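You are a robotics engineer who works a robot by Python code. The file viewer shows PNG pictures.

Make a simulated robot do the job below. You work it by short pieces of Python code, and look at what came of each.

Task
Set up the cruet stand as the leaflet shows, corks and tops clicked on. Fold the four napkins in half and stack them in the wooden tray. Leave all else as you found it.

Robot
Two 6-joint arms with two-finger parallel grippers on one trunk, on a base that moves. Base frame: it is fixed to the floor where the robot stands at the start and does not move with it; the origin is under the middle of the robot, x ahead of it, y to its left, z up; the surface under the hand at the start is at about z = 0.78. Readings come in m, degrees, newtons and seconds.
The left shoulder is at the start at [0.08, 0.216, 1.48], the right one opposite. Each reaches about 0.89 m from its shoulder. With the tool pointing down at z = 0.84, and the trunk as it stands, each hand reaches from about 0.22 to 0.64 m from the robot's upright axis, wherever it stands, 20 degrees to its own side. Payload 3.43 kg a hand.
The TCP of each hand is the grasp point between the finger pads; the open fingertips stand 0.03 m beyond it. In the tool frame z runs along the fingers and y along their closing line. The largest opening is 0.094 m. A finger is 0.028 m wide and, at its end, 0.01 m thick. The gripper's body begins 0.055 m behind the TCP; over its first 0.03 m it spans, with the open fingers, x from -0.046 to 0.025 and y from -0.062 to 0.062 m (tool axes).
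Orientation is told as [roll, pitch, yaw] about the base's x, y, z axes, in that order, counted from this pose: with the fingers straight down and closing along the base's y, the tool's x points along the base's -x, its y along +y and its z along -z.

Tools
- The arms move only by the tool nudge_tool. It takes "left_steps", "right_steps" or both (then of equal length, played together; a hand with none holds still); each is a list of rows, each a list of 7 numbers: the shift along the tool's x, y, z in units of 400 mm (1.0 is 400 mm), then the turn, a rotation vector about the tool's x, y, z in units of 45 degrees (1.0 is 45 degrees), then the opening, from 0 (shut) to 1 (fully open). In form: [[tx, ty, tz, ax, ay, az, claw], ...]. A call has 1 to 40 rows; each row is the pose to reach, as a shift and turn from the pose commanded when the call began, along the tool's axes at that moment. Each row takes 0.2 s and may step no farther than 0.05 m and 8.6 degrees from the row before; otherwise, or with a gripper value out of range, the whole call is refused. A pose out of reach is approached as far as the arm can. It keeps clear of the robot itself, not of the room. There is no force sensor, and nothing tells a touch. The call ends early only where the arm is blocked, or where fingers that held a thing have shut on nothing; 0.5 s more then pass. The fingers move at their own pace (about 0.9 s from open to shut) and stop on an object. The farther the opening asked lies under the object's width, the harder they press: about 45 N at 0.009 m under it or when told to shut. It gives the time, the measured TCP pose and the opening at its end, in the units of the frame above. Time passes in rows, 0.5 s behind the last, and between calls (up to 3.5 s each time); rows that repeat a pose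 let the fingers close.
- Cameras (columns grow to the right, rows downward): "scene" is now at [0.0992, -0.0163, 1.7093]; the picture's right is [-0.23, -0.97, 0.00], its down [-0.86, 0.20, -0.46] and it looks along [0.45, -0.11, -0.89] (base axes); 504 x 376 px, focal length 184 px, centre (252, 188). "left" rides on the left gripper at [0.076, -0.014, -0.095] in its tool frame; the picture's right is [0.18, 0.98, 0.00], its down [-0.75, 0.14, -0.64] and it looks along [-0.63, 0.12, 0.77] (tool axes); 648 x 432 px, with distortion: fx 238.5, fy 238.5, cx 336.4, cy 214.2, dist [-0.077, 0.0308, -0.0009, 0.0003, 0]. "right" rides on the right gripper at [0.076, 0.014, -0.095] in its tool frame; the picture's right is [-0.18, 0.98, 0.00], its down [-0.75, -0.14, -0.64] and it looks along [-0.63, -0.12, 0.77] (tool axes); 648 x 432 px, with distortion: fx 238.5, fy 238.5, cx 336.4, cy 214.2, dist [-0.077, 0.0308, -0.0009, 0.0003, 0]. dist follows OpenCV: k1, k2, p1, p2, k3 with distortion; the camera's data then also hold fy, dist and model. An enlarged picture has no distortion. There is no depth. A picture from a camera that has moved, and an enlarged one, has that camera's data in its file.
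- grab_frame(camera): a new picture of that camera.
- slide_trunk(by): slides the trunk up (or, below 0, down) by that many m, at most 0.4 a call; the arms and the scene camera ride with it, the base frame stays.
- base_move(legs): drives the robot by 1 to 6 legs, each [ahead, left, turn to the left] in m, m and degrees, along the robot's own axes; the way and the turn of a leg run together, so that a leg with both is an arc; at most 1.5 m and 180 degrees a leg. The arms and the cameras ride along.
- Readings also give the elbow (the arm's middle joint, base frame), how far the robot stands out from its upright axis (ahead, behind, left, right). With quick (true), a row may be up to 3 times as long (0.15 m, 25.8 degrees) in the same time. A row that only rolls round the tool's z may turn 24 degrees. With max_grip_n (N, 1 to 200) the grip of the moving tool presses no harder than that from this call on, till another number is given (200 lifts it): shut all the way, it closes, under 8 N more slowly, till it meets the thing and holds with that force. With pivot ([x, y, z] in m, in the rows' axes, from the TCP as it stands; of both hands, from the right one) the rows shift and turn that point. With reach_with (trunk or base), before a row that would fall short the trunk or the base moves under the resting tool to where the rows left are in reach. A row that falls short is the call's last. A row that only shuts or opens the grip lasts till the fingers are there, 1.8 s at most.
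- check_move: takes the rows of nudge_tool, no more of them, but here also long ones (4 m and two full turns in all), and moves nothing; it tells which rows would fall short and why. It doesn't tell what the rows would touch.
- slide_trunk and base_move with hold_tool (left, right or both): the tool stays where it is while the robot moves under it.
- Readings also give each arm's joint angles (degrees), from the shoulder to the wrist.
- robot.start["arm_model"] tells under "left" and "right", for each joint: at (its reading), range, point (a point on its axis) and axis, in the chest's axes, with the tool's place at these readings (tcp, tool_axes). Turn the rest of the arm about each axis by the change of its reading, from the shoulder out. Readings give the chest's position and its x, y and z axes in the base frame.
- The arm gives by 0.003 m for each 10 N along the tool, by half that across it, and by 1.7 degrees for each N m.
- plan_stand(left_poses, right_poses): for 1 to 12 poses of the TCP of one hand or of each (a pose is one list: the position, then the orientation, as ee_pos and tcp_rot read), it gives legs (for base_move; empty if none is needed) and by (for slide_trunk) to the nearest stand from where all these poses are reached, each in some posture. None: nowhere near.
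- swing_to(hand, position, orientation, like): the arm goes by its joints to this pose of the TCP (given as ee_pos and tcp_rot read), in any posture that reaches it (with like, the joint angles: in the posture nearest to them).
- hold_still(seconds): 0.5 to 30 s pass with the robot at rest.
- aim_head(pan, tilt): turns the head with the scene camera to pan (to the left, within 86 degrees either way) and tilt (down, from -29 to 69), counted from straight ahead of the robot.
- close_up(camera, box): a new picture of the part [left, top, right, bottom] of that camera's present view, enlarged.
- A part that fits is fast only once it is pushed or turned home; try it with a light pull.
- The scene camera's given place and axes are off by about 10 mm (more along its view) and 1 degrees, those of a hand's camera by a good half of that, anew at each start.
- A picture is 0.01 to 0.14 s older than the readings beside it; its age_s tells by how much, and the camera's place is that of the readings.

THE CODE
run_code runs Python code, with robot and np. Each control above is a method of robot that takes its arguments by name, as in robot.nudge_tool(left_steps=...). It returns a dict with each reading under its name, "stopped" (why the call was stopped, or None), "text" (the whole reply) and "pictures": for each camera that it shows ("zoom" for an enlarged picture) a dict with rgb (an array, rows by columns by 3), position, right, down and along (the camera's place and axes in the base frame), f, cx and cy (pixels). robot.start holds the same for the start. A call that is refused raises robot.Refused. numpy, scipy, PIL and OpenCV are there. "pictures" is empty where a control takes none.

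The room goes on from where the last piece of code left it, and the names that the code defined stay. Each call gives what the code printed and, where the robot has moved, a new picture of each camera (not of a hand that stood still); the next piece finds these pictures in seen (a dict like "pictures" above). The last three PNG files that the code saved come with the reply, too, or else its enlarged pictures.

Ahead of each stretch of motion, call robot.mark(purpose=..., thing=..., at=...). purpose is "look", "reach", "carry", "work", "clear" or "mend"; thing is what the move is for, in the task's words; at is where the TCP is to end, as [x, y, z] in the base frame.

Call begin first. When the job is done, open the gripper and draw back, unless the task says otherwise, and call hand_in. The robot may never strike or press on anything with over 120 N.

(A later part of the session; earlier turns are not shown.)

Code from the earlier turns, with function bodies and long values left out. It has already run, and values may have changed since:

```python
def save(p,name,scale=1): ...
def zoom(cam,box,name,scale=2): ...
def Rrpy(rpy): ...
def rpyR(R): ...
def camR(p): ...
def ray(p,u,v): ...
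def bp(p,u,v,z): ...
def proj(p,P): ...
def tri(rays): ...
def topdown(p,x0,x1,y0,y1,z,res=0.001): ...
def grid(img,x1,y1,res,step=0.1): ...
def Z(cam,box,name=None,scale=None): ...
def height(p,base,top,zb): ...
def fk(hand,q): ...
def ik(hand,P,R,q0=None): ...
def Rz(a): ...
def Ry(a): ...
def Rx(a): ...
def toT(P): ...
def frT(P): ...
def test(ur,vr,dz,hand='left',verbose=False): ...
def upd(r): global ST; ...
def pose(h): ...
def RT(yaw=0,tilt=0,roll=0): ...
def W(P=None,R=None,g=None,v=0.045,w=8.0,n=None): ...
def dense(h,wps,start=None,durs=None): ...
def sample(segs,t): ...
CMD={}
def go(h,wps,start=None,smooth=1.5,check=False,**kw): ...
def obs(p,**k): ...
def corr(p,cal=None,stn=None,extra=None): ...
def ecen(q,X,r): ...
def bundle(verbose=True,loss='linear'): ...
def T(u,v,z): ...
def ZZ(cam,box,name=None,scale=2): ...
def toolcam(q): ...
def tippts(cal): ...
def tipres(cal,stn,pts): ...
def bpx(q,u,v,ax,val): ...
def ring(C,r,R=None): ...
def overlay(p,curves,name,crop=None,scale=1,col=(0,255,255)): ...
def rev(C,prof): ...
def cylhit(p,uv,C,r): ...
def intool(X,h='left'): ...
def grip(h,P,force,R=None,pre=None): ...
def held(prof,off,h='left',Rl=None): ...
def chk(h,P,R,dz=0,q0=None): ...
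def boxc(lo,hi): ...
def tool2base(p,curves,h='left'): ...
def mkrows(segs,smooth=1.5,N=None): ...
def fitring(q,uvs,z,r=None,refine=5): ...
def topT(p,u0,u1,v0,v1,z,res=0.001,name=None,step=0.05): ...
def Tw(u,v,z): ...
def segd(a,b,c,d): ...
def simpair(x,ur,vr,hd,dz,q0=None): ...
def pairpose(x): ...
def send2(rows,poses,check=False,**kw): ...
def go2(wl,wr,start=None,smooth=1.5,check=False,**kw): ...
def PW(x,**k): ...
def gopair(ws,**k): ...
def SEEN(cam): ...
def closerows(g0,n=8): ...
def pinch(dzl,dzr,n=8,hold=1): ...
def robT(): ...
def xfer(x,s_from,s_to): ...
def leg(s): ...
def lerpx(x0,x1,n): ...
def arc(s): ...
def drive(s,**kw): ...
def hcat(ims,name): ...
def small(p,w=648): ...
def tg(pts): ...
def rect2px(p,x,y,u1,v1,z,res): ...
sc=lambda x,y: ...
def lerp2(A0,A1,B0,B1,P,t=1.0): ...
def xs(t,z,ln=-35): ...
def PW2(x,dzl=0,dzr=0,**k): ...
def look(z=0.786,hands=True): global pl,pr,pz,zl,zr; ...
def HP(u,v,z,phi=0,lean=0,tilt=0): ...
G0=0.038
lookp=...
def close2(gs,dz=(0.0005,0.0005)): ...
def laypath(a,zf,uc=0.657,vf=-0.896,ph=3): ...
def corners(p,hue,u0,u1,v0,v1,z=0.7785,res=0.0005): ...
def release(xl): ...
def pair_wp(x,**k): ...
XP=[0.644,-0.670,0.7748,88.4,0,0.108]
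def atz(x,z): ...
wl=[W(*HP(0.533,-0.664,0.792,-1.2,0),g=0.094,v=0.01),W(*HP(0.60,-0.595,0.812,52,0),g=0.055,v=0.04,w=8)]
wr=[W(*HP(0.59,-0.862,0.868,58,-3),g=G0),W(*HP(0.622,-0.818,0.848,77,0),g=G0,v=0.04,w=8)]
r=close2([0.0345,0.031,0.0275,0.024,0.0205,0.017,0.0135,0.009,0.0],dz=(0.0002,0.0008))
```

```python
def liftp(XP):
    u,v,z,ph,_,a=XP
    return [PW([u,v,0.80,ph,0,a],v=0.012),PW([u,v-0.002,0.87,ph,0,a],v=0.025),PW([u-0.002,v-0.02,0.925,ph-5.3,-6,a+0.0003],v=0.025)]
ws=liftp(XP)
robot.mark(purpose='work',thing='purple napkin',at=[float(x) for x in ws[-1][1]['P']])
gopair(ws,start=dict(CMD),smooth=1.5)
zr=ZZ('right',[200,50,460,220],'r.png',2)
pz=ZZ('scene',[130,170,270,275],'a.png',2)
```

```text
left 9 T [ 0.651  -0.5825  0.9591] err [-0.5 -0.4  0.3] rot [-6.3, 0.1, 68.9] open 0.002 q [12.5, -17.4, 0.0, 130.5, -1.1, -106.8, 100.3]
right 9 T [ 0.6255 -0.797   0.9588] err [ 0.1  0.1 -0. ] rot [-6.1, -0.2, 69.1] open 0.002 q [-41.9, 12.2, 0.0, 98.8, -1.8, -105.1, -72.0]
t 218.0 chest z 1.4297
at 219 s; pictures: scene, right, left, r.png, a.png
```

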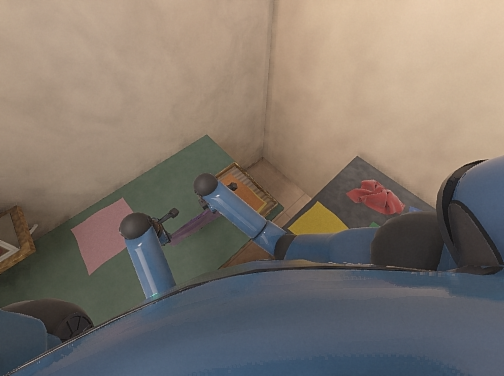

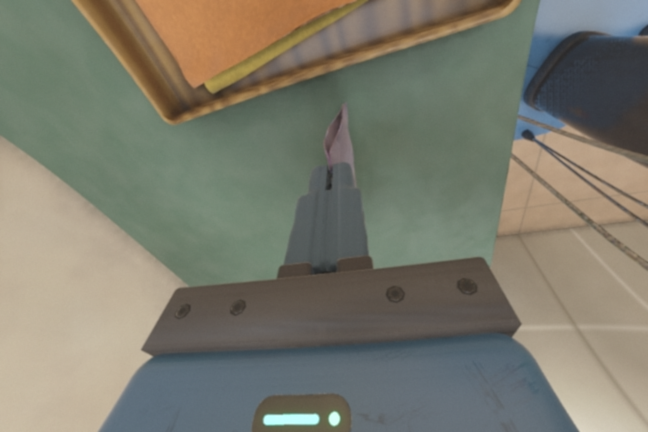

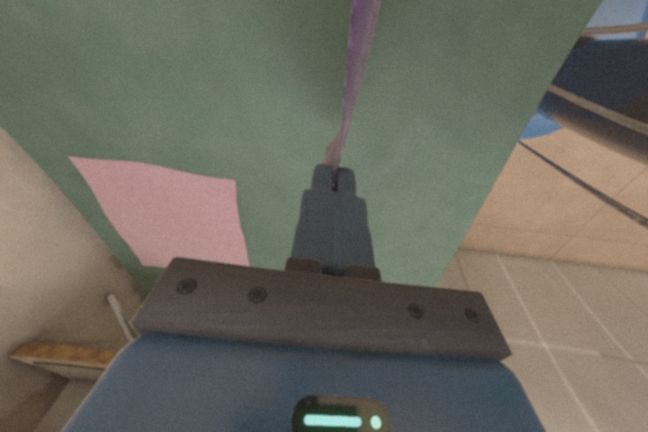

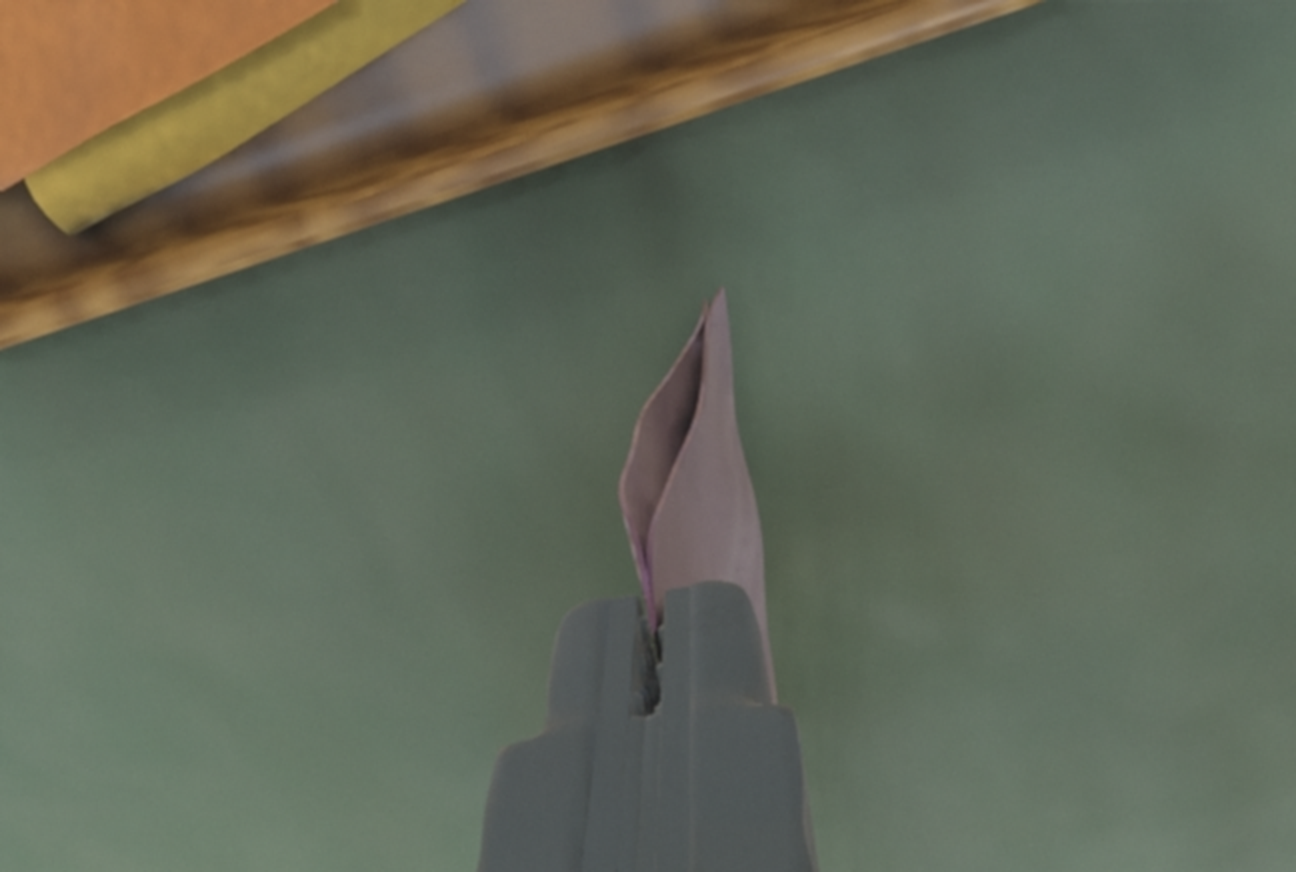

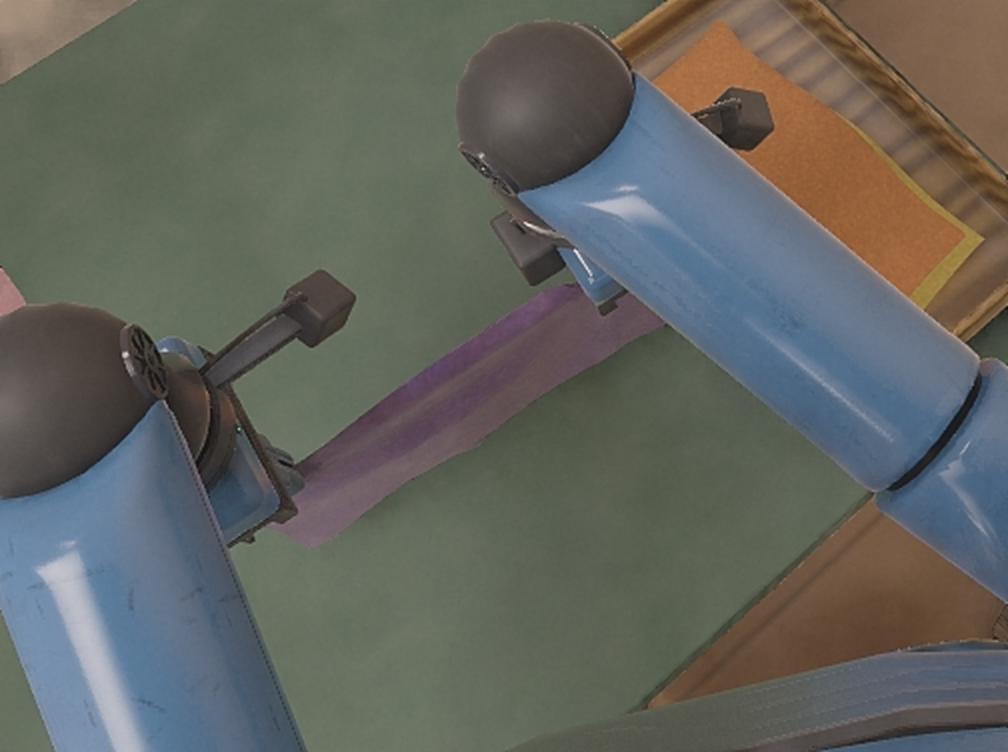

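```python
a=0.1083
car=[([0.643,-0.745,0.952,69,-12,a],0.03),([0.644,-0.82,0.957,53,-16,a],0.04),([0.646,-0.895,0.957,37,-20,a],0.04),([0.648,-0.97,0.956,22,-23,a],0.04),([0.650,-1.035,0.954,9,-26,a],0.04)]
pp=car+laypath(a,0.809,uc=0.653,vf=-0.897)
ws=[PW(x,v=v,w=6) for x,v in pp]
r=gopair(ws,start=dict(CMD),check=True,smooth=2)
if 'every row' in r['text']:
    robot.mark(purpose='carry',thing='purple napkin',at=[float(x) for x in pairpose(pp[-1][0])['right'][0]])
    gopair(ws,start=dict(CMD),smooth=2)
    look(0.790)
```

```text
31 every row is in reach
left 31 T [ 0.7595 -0.8752  0.8393] err [-0.8 -0.9  0.9] rot [-30.1, -0.2, -11.3] open 0.002 q [-7.1, 14.2, 0.0, 69.7, 24.9, -65.5, 33.2]
right 31 T [ 0.5446 -0.8854  0.8371] err [ 0.7  0.3 -1.3] rot [-30.1, -0.1, -11.5] open 0.002 q [-46.0, 1.8, 0.0, 85.1, -29.4, -93.8, 13.1]
t 225.6 chest z 1.4297
at 226 s; pictures: scene, right, left, a.png, r.png, l.png
```

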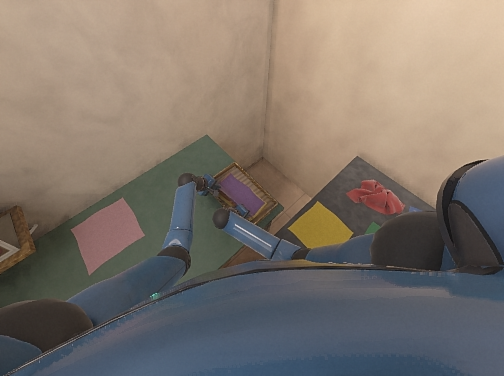

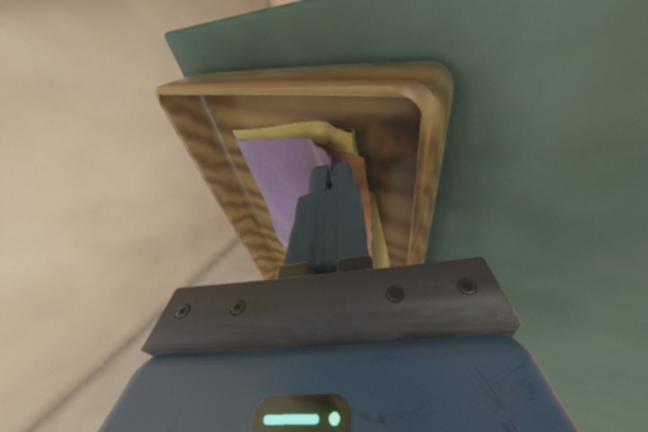

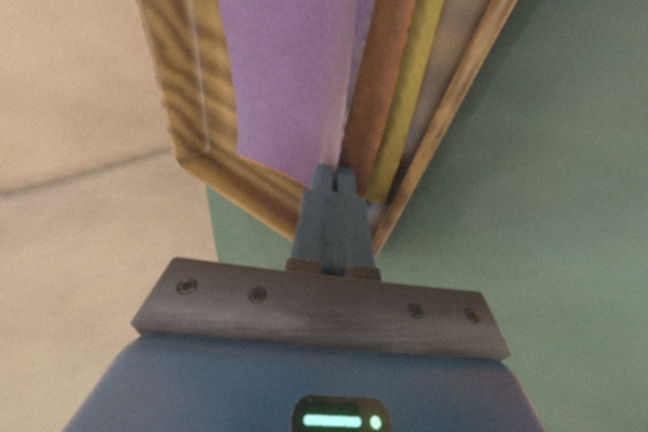

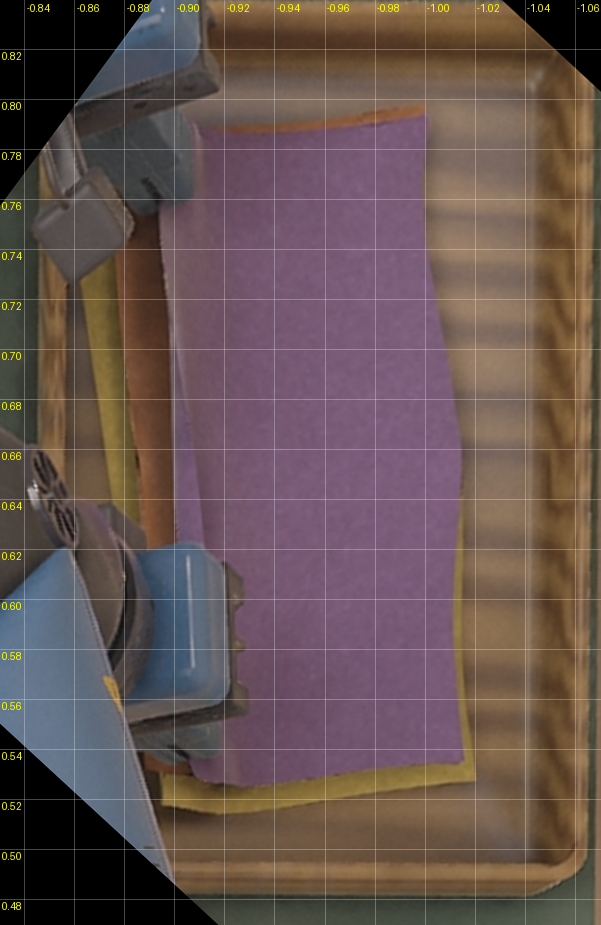

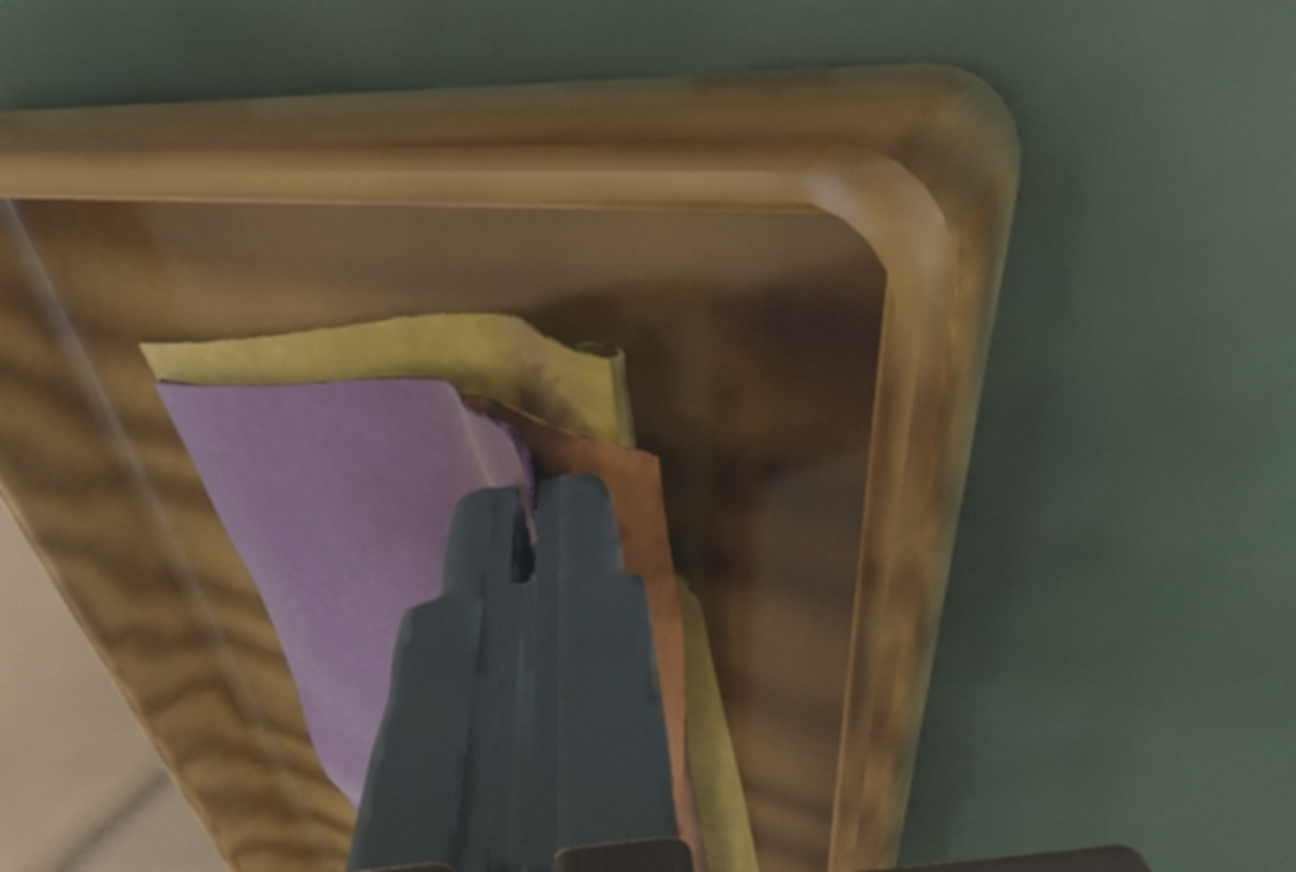

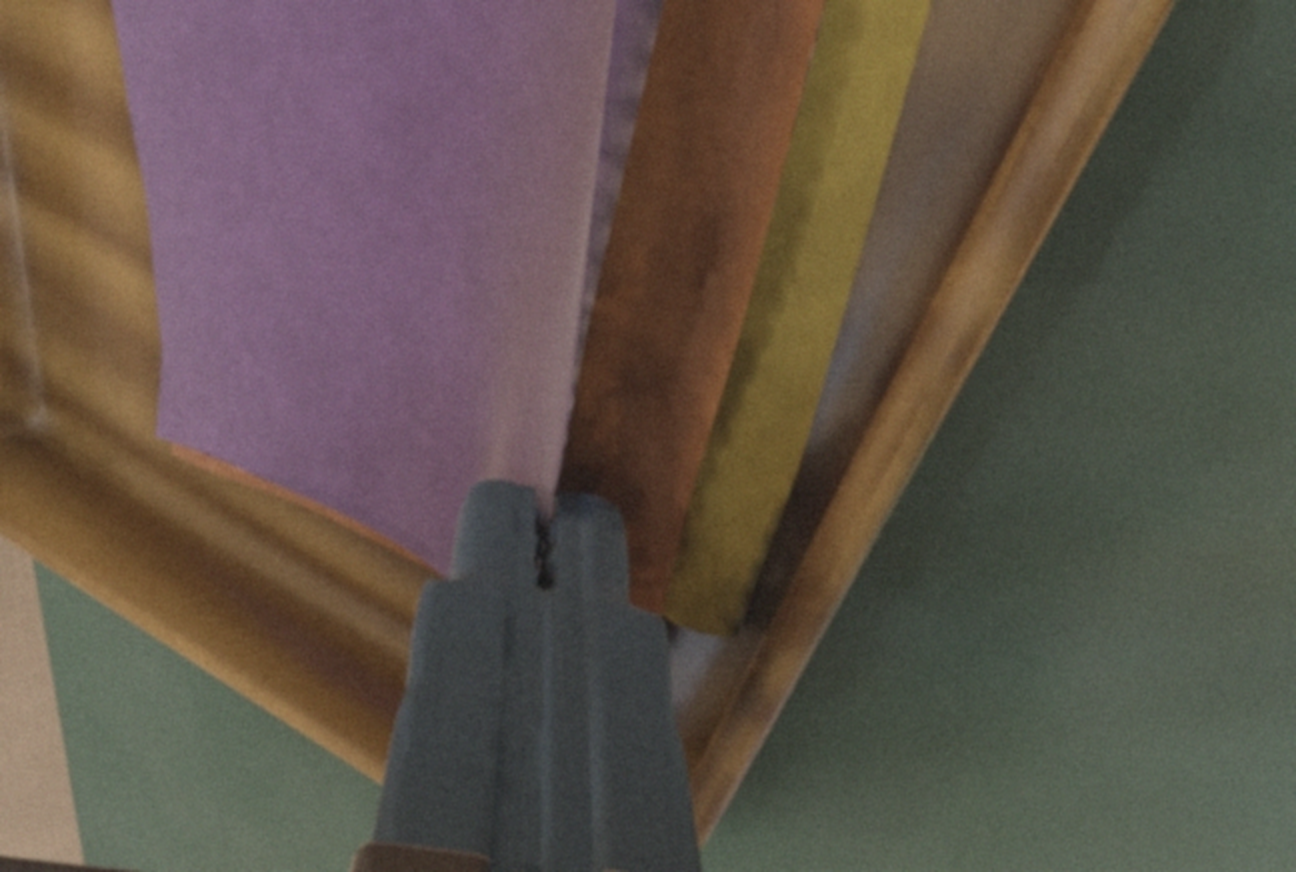

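```python
ws,x3=release(pp[-1][0])
robot.mark(purpose='clear',thing='purple napkin',at=[float(x) for x in pairpose(x3)['right'][0]])
gopair(ws,start=dict(CMD),smooth=1)
look(0.790,False)
RW=HP(0.585,-0.865,0.868,55,-4)
DG=(0.862,-0.432); PH=42
wl=[W(*HP(0.785,-0.78,0.862,10,-17),g=0.045,v=0.04,w=7),W(*HP(0.85,-0.49,0.825,37,-2),g=0.072,v=0.045,w=7),W(*HP(*DG,0.797,PH,0),g=0.072,v=0.028),W(*HP(*DG,0.785,PH,0),g=0.072,v=0.008)]
wr=[W(*HP(0.556,-0.872,0.862,14,-20),g=0.026,v=0.04,w=7),W(*HP(0.58,-0.866,0.868,48,-6),g=G0,v=0.04,w=8),W(*RW,g=G0,w=8),W(*RW,g=G0)]
r=go2(wl,wr,start=dict(CMD),check=True)
if 'every row' in r['text']:
    robot.mark(purpose='reach',thing='pink napkin',at=[float(x) for x in wl[-1]['P']])
    go2(wl,wr,start=dict(CMD))
    pl=SEEN('left'); topT(pl,0.76,1.0,-0.56,-0.30,0.7785,0.0004,'b.png',0.02)
```

```text
left 8 T [ 0.7594 -0.8577  0.8756] err [-0.9 -0.3  0.6] rot [-28.3, -0.3, -11.4] open 0.0211 q [-5.8, 11.9, 0.0, 80.1, 22.4, -74.3, 35.9]
right 8 T [ 0.5438 -0.8684  0.8741] err [-0.2  0.3 -0.9] rot [-28.1, -0.3, -11.0] open 0.0211 q [-47.7, 1.3, 0.0, 93.0, -27.7, -100.3, 10.9]
t 228.0 chest z 1.4297
15 every row is in reach
left 15 T [ 0.8626 -0.4324  0.819 ] err [ 0.6 -0.4  0. ] rot [-0.2, 0.1, 27.7] open 0.071 q [39.7, 18.9, 0.0, 64.3, 0.2, -83.1, 32.2]
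right 15 T [ 0.5828 -0.8638  0.901 ] err [-0.2 -0.2 -0.9] rot [-3.9, -0.3, 40.8] open 0.0378 q [-33.9, 4.3, 0.0, 98.6, -2.3, -99.6, -51.5]
t 231.3 chest z 1.4297
at 231 s; pictures: scene, right, left, a.png, b.png
```

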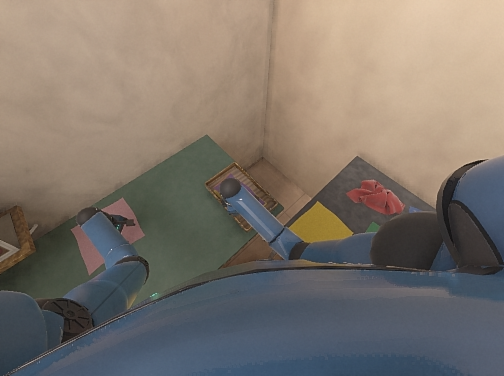

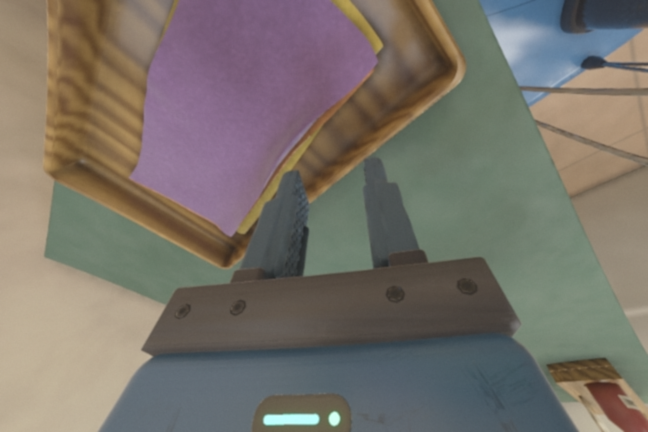

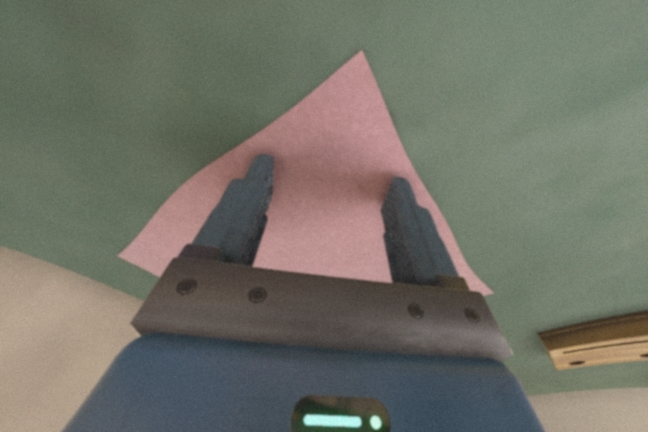

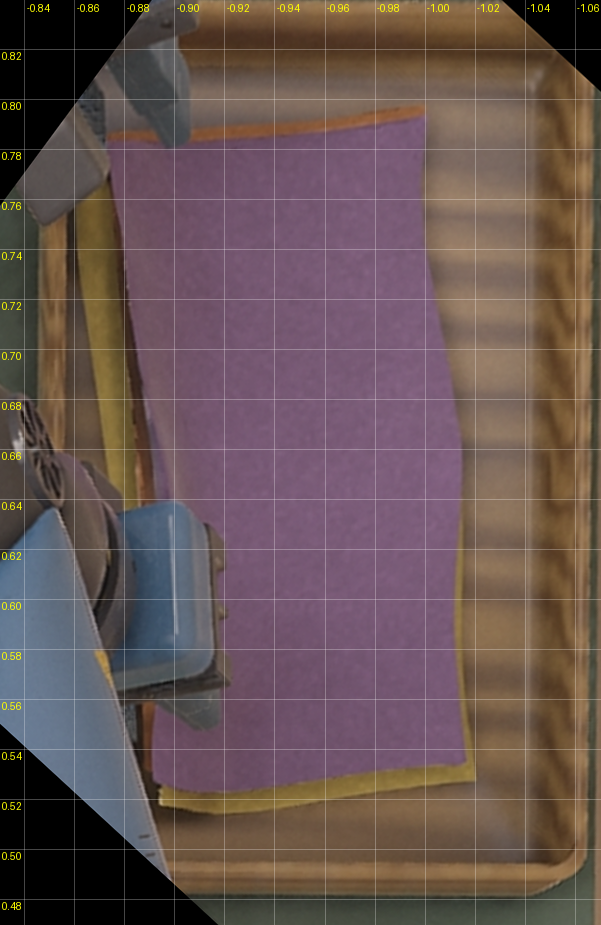

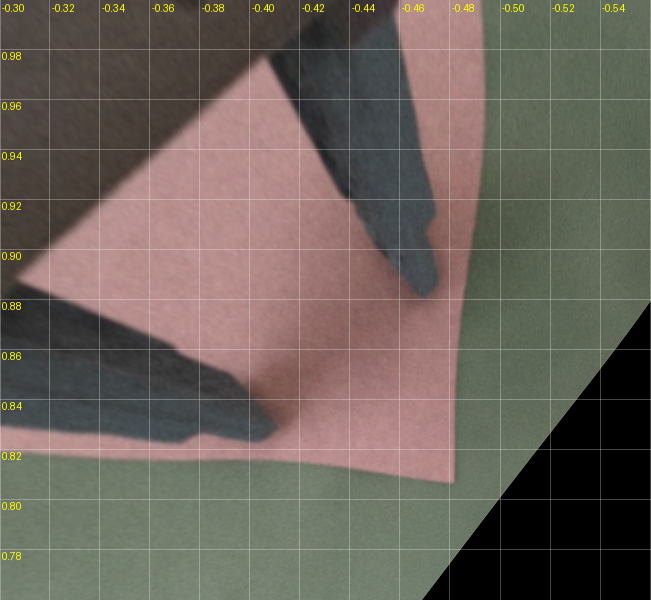

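```python
D0=np.array([0.866,-0.429]); dd=np.array([-0.308,-0.243]); e=dd/np.linalg.norm(dd); zc=0.7756
robot.mark(purpose='work',thing='pink napkin',at=[float(x) for x in HP(*(D0+dd),zc,PH,0)[0]])
go('left',[W(*HP(*D0,0.781,PH,0),v=0.006),W(*HP(*D0,zc,PH,0),v=0.004),W(n=1.2),W(*HP(*(D0+0.015*e),zc,PH,0),v=0.008),W(*HP(*(D0+dd-0.018*e),zc,PH,0),v=0.017),W(*HP(*(D0+dd),zc,PH,0),v=0.008)],start=CMD['left'],smooth=1.2)
K0=lookp([130,180,245,290],0.635,-0.60)
```

```text
left rows 31 T [ 0.5596 -0.6719  0.8119] err [1.6089 0.148  2.3   ] rot [-0.2, -0.1, 27.5] open 0.071 q [-16.8, -20.3, 0.0, 106.1, -0.2, -85.6, 88.6] t 237.8
at 238 s; pictures: scene, left, a.png
```

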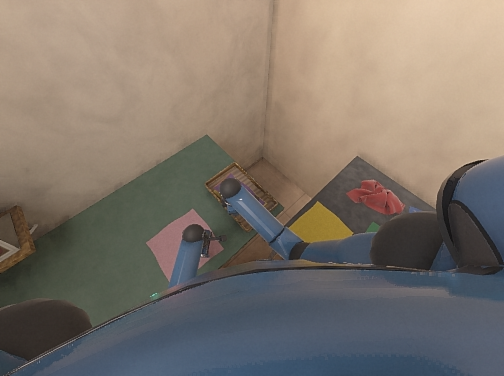

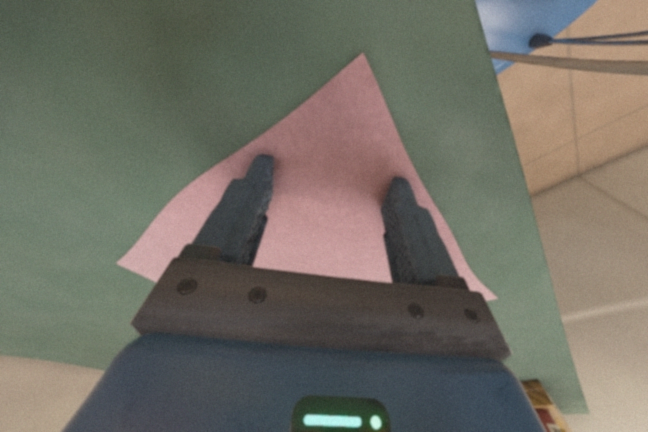

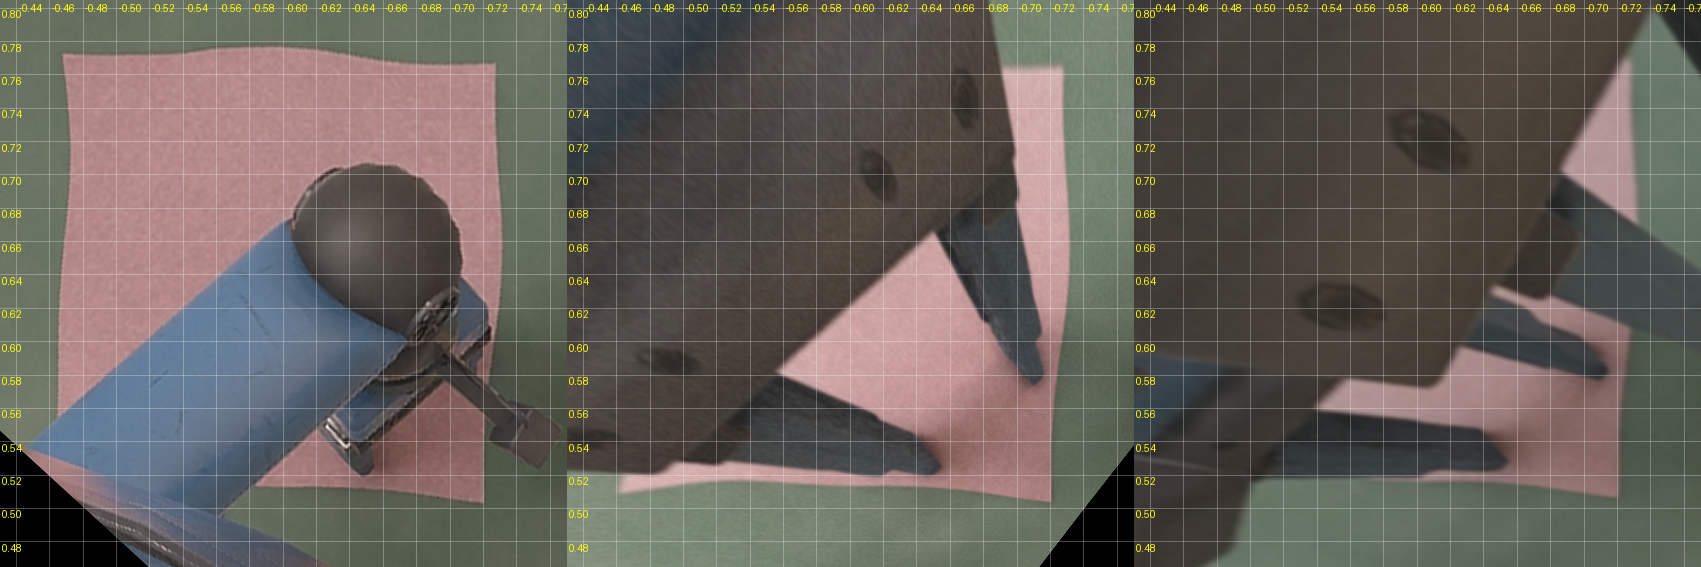

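```python
XP=[0.6383,-0.600,0.7748,88.0,0,0.108]
for x in (XP,atz(XP,0.87),[0.6363,-0.62,0.925,82.7,-6,0.1083],[0.638,-0.68,0.952,72,-12,0.1083]): print(simpair(x,*robT(),-0.05))
wl=[W(*HP(0.561,-0.670,0.792,PH,0),g=0.072,v=0.01),W(*HP(0.615,-0.545,0.812,74,0),g=0.048,v=0.04,w=8)]
wr=[W(*HP(0.59,-0.858,0.868,58,-3),g=G0),W(*HP(0.62,-0.77,0.842,77,0),g=G0,v=0.04,w=8)]
for z,v in ((0.795,0.028),(0.782,0.008),(0.7748,0.004)):
    a_,b_=PW(atz(XP,z),v=v,w=8,g=G0); wl.append(a_); wr.append(b_)
r=go2(wl,wr,start=dict(CMD),check=True,smooth=1.2)
if 'every row' in r['text']:
    robot.mark(purpose='reach',thing='pink napkin',at=[float(x) for x in wr[-1]['P']])
    go2(wl,wr,start=dict(CMD),smooth=1.2)
    K1=lookp([130,180,245,290],0.635,-0.60)
```

```text
({'left': ([34, -18, 0, 104, 0, -86, 84], 0.0, np.float64(29.2)), 'right': ([-52, 23, 0, 56, 0, -79, -67], 0.0, np.float64(36.0))}, np.float64(0.215), [np.float64(1.07), np.float64(1.11)])
({'left': ([34, -18, 0, 121, 0, -103, 84], 0.0, np.float64(12.2)), 'right': ([-52, 20, 0, 78, 0, -98, -67], 0.0, np.float64(17.2))}, np.float64(0.215), [np.float64(1.07), np.float64(1.1)])
({'left': ([30, -20, 0, 132, 1, -106, 83], 0.0, np.float64(8.7)), 'right': ([-51, 15, 0, 95, -3, -105, -62], 0.0, np.float64(10.4))}, np.float64(0.215), [np.float64(1.08), np.float64(1.09)])
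({'left': ([17, -18, 0, 135, 1, -105, 86], 0.0, np.float64(9.7)), 'right': ([-47, 8, 0, 109, -7, -107, -57], 0.0, np.float64(8.3))}, np.float64(0.216), [np.float64(1.07), np.float64(1.08)])
14 left hand would fall short: row 8, 9, 10, 11, 12, 13, 14 (row 8: the arm would meet the robot's body; short by 0.012 m and 3.0 degrees; the last pose is in reach with the trunk moved by 0.05 m; with reach_with the robot looks for a place from which the rows are in reach)
at 238 s; pictures: scene
```

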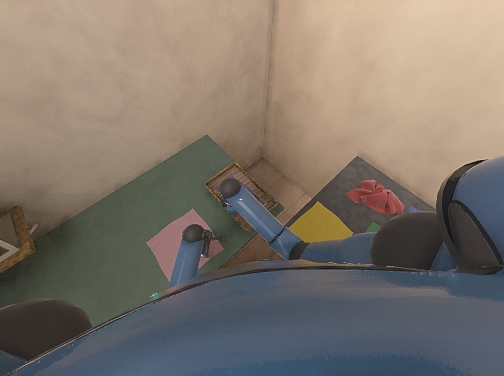

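```python
D1=D0+dd; D2=D1+[0.004,-0.03]; rot=-12
cen=np.array([0.6383,-0.600])-[0.5596,-0.6719]; c2=D2+[0.0016,0]+(Rz(rot)@[*cen,0])[:2]; XP=[c2[0],c2[1],0.7748,88+rot,0,0.108]; print(np.round(XP,4))
def pinchwps(XP,D,ph):
    l=pairpose(XP)['left'][0]; lt=toT(l); rt=toT(pairpose(XP)['right'][0])
    wl=[W(*HP(D[0]+0.001,D[1]+0.001,0.792,ph,0),g=0.072,v=0.01),W(*HP(D[0]+0.7*(lt[0]-D[0]),D[1]+0.7*(lt[1]-D[1]),0.812,ph+0.7*(XP[3]-ph),0),g=0.048,v=0.04,w=8)]
    wr=[W(*HP(0.587,-0.862,0.868,56,-3),g=G0),W(*HP(rt[0]-0.012,rt[1]-0.05,0.845,XP[3]-8,0),g=G0,v=0.04,w=8)]
    for z,v in ((0.795,0.028),(0.782,0.008),(0.7748,0.004)):
        a_,b_=PW(atz(XP,z),v=v,w=8,g=G0); wl.append(a_); wr.append(b_)
    return wl,wr
wl,wr=pinchwps(XP,D2,PH+rot)
dr=W(*HP(*D2,zc,PH+rot,0),v=0.008,w=2.5)
lf=liftp(XP)
r=go2([dr]+wl+[w[0] for w in lf],[W()]+wr+[w[1] for w in lf],start=dict(CMD),check=True,smooth=1.2)
if 'every row' in r['text']:
    robot.mark(purpose='work',thing='pink napkin',at=[float(x) for x in dr['P']])
    go('left',[dr],start=CMD['left'],smooth=1.2)
    K0=lookp([130,180,250,290],0.655,-0.645)
```

```text
[ 0.6555 -0.648   0.7748 76.      0.      0.108 ]
25 every row is in reach
left rows 6 T [ 0.5616 -0.7004  0.8119] err [-0.4176  1.5586  2.3   ] rot [-0.1, -0.2, 15.9] open 0.071 q [-20.9, -16.5, 0.0, 103.3, -0.2, -86.7, 81.1] t 239.4
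at 239 s; pictures: scene, left, a.png
```

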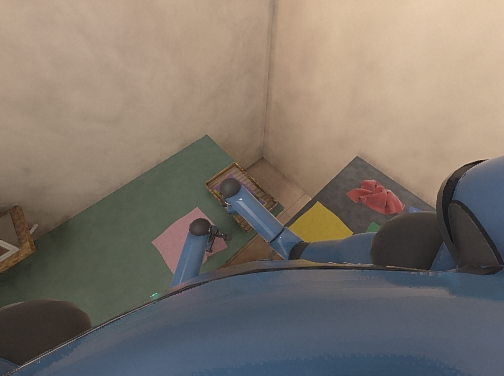

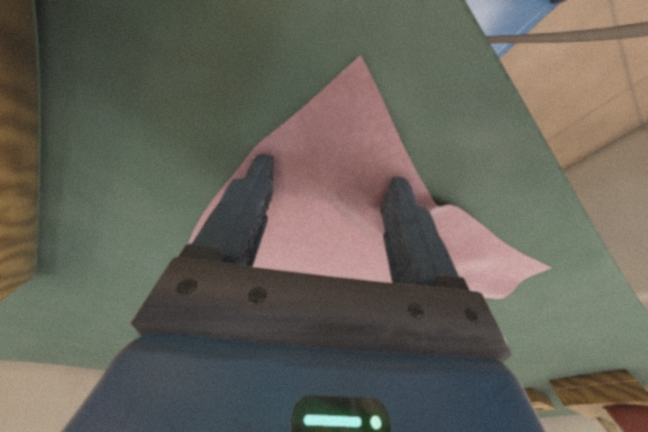

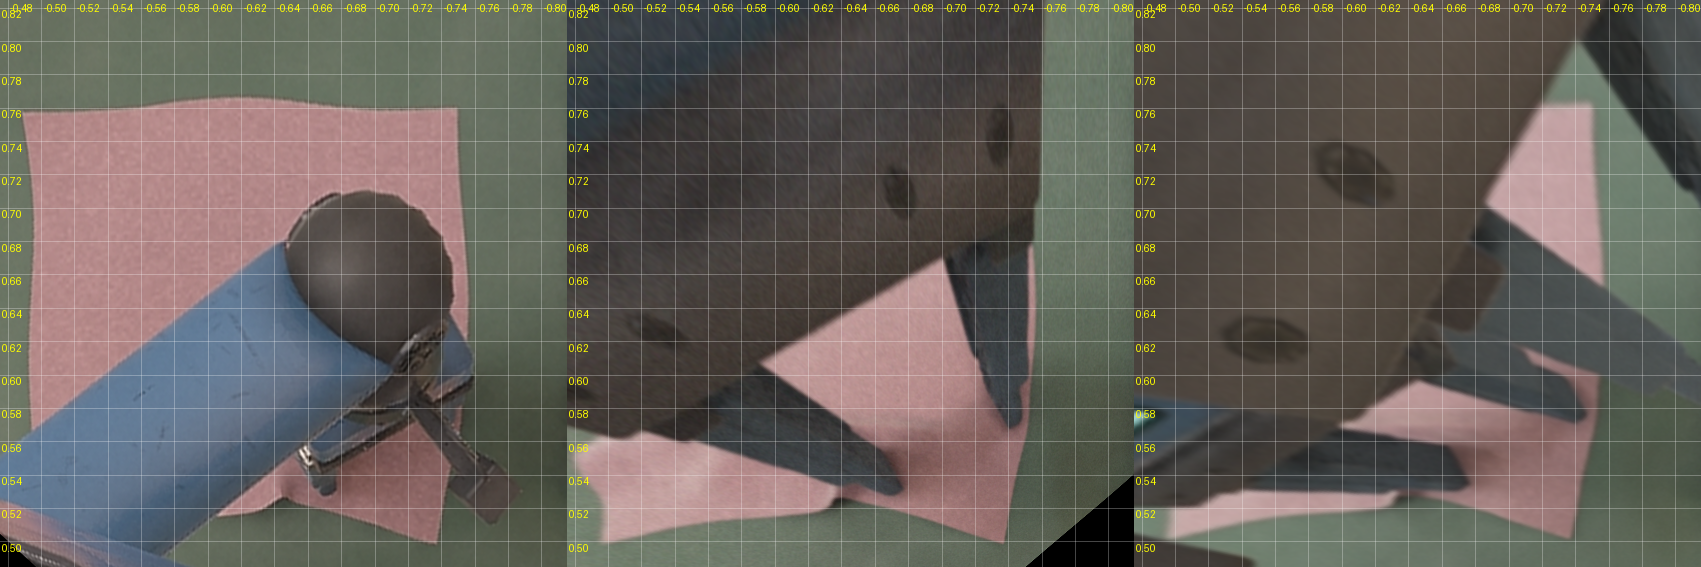

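```python
D3=D2+[-0.010,-0.004]
robot.mark(purpose='mend',thing='pink napkin',at=[float(x) for x in HP(*D3,zc,PH+1.5,0)[0]])
go('left',[W(*HP(*D3,zc,PH+1.5,0),v=0.006,w=2.8)],start=CMD['left'],smooth=1.2)
K0=lookp([130,180,250,290],0.635,-0.63)
zl=ZZ('left',[90,20,590,350],'l.png',2)
```

```text
left rows 7 T [ 0.5532 -0.7062  0.8119] err [ 1.2313 -0.1649  2.3   ] rot [-0.2, 0.0, 29.0] open 0.0714 q [-23.2, -16.8, 0.0, 103.5, 0.0, -86.5, 96.4] t 241.0
at 241 s; pictures: scene, left, a.png, l.png
```

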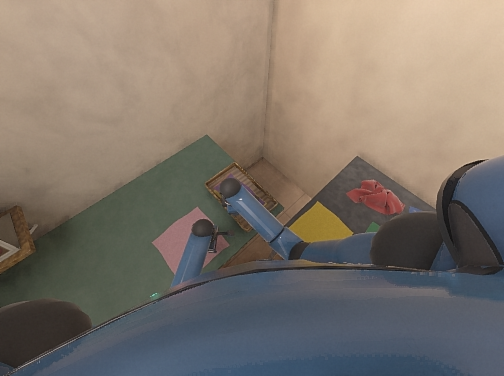

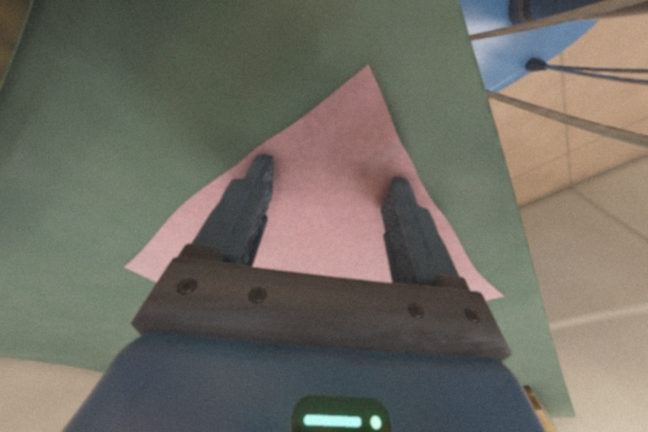

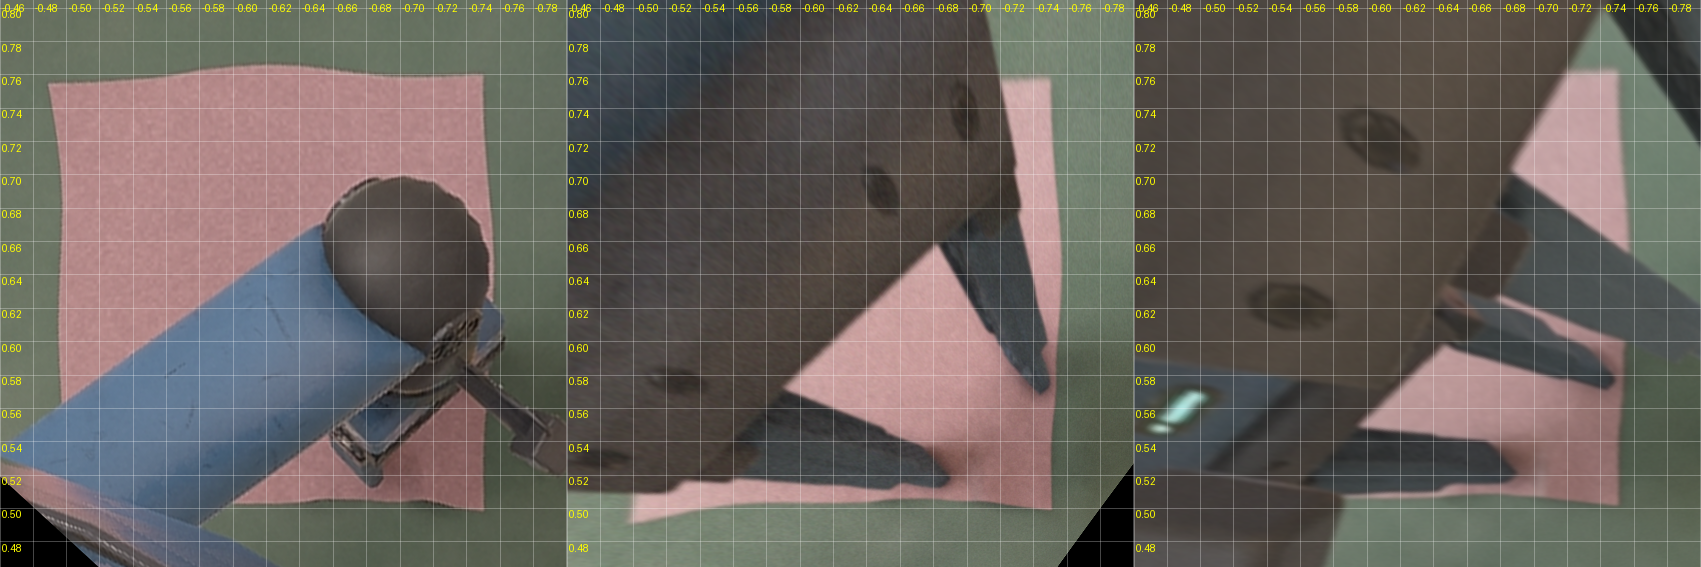

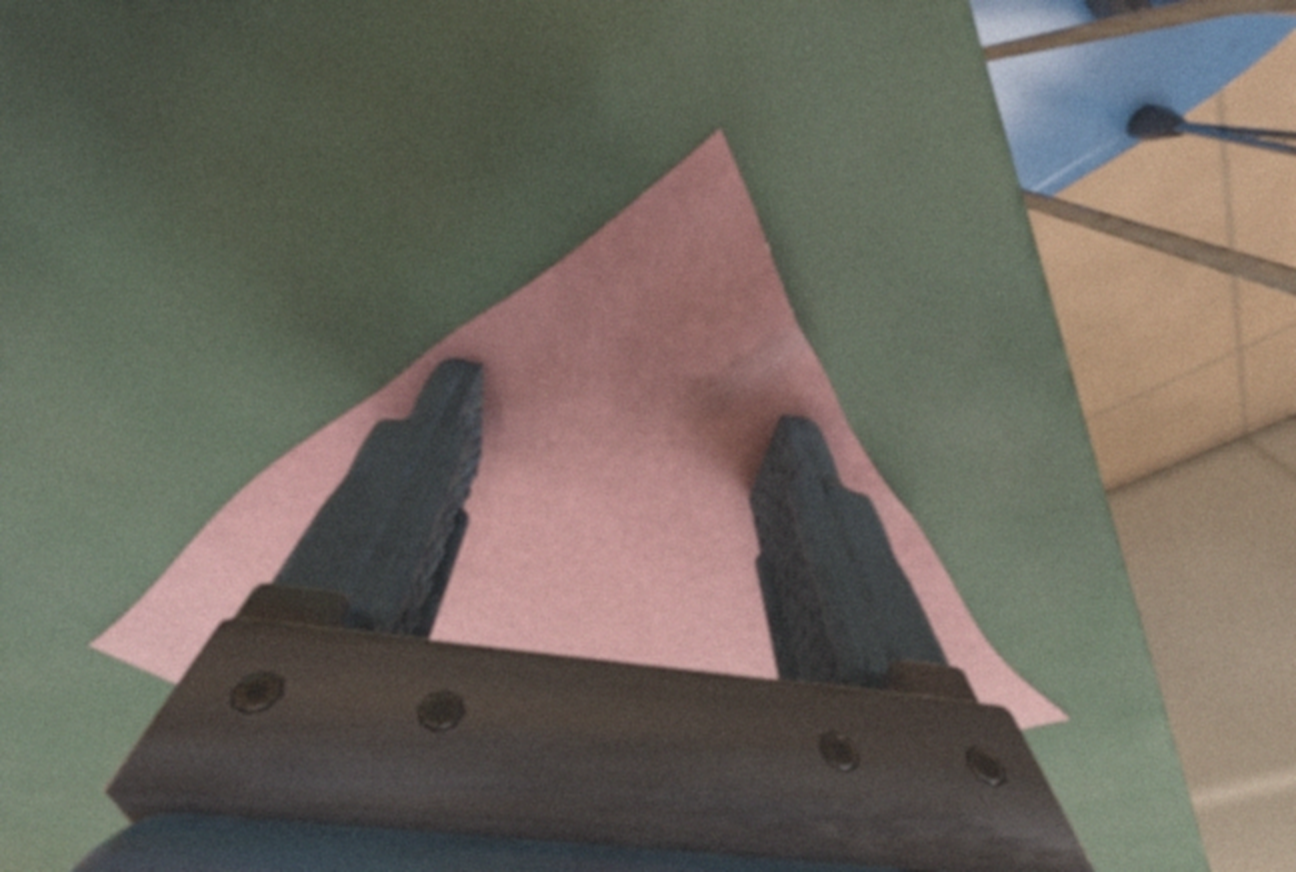

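```python
ph=90.8
wl=[W(*HP(0.553,-0.705,0.792,PH+1.5,0),g=0.072,v=0.01),W(*HP(0.645,-0.565,0.815,78,0),g=0.046,v=0.04,w=8),W(*HP(0.656,-0.542,0.812,88,0),g=G0),W(*HP(0.655,-0.542,0.808,ph,0),g=G0),W(*HP(0.653,-0.543,0.805,ph,0),g=G0),W(n=1),W(*HP(0.624,-0.565,0.786,ph,0),g=G0,v=0.012)]
wr=[W(*HP(0.586,-0.864,0.868,56,-3),g=G0),W(*HP(0.612,-0.81,0.85,78,0),g=G0,v=0.04,w=8),W(*HP(0.6283,-0.733,0.797,ph,0),g=G0,v=0.03,w=8),W(*HP(0.6283,-0.730,0.782,ph,0),g=G0,v=0.008),W(*HP(0.6283,-0.730,0.7748,ph,0),g=G0,v=0.004),W(n=1),W(*HP(0.6283,-0.780,0.7748,ph,0),g=G0,v=0.011)]
r=go2(wl,wr,start=dict(CMD),check=True,smooth=1.2)
if 'every row' in r['text']:
    robot.mark(purpose='work',thing='pink napkin',at=[float(x) for x in wr[-1]['P']])
    go2(wl,wr,start=dict(CMD),smooth=1.2)
    K1=lookp([150,190,250,290],0.63,-0.67)
```

```text
20 every row is in reach
left 20 T [ 0.6247 -0.565   0.8195] err [ 0.7 -0.  -0.5] rot [-0.1, 0.4, 76.5] open 0.0382 q [15.9, -20.1, 0.0, 107.4, 0.3, -87.1, 104.8]
right 20 T [ 0.6295 -0.778   0.8112] err [1.2 2.  2.4] rot [-0.2, -0.4, 76.4] open 0.0378 q [-43.2, 17.0, 0.0, 65.6, 0.4, -82.3, -77.6]
t 246.0 chest z 1.4297
at 246 s; pictures: scene, right, left, a.png
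```

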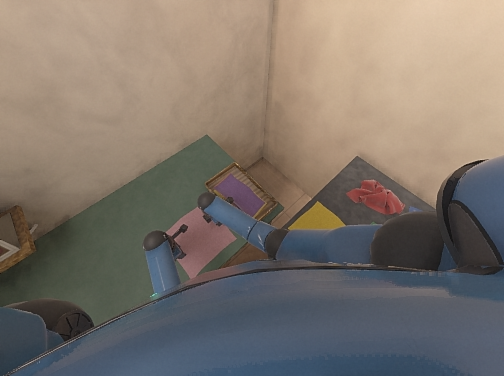

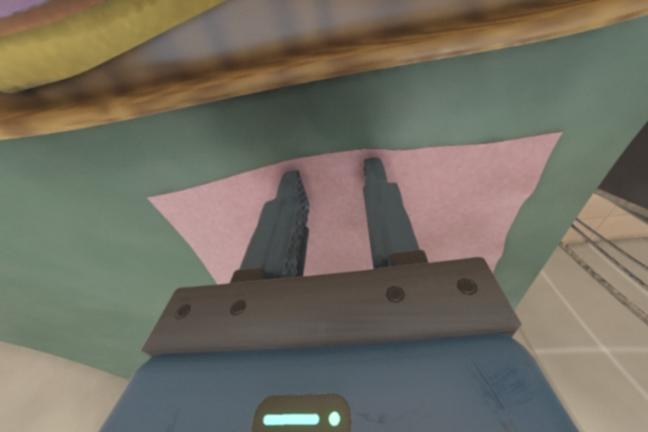

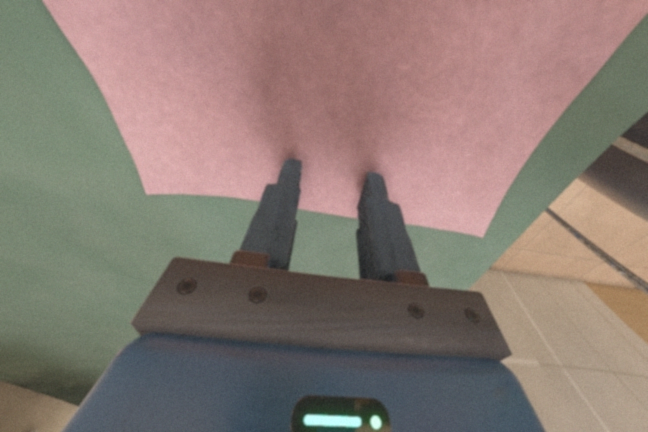

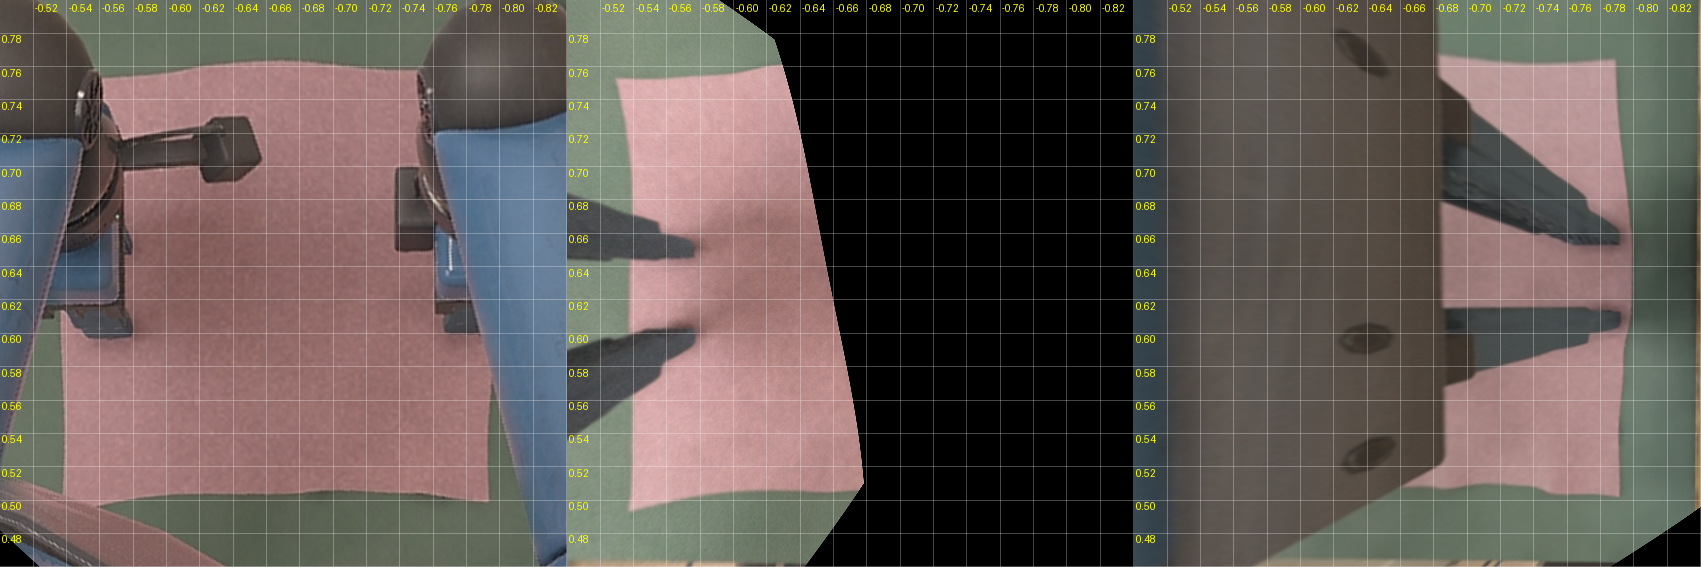

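```python
XP=[0.6268,-0.670,0.7748,91.3,0,0.108]
robot.mark(purpose='reach',thing='pink napkin',at=[float(x) for x in pairpose(XP)['left'][0]])
a1,_=PW(atz(XP,0.781),v=0.005); a2,b2=PW(XP,v=0.004)
bR=W(*HP(0.6293,-0.778,0.7748,ph,0))
go2([a1,a2],[bR,W()],start=dict(CMD),smooth=1)
r=close2([0.0345,0.031,0.0275,0.024,0.0205,0.017,0.0135,0.009,0.0],dz=(0.0002,0.0008))
K2=lookp([150,190,250,290],0.63,-0.67)
zr=ZZ('right',[200,70,460,240],'r.png',2)
zl=ZZ('left',[200,70,460,240],'l.png',2)
```

```text
left 4 T [ 0.6254 -0.5632  0.8119] err [ 1.  -1.2  3.1] rot [-0.2, 0.3, 77.0] open 0.0382 q [16.5, -19.8, 0.0, 105.6, 0.3, -85.6, 104.8]
right 4 T [ 0.6295 -0.7774  0.8111] err [0.2 0.6 2.3] rot [-0.1, -0.1, 76.5] open 0.0378 q [-43.4, 17.3, 0.0, 65.1, 0.1, -82.3, -77.3]
t 247.2 chest z 1.4298
left 9 T [ 0.6247 -0.5636  0.8118] err [ 0.4 -1.5  3.2] rot [-0.4, 0.1, 77.2] open 0.0016 q [16.1, -19.9, 0.0, 105.8, 0.0, -85.5, 105.3]
right 9 T [ 0.6293 -0.7771  0.8111] err [-0.   0.9  3.1] rot [-0.3, 0.1, 76.6] open 0.002 q [-43.6, 17.1, 0.0, 65.3, -0.2, -82.2, -77.2]
t 251.0 chest z 1.4297
at 251 s; pictures: scene, right, left, a.png, r.png, l.png
```

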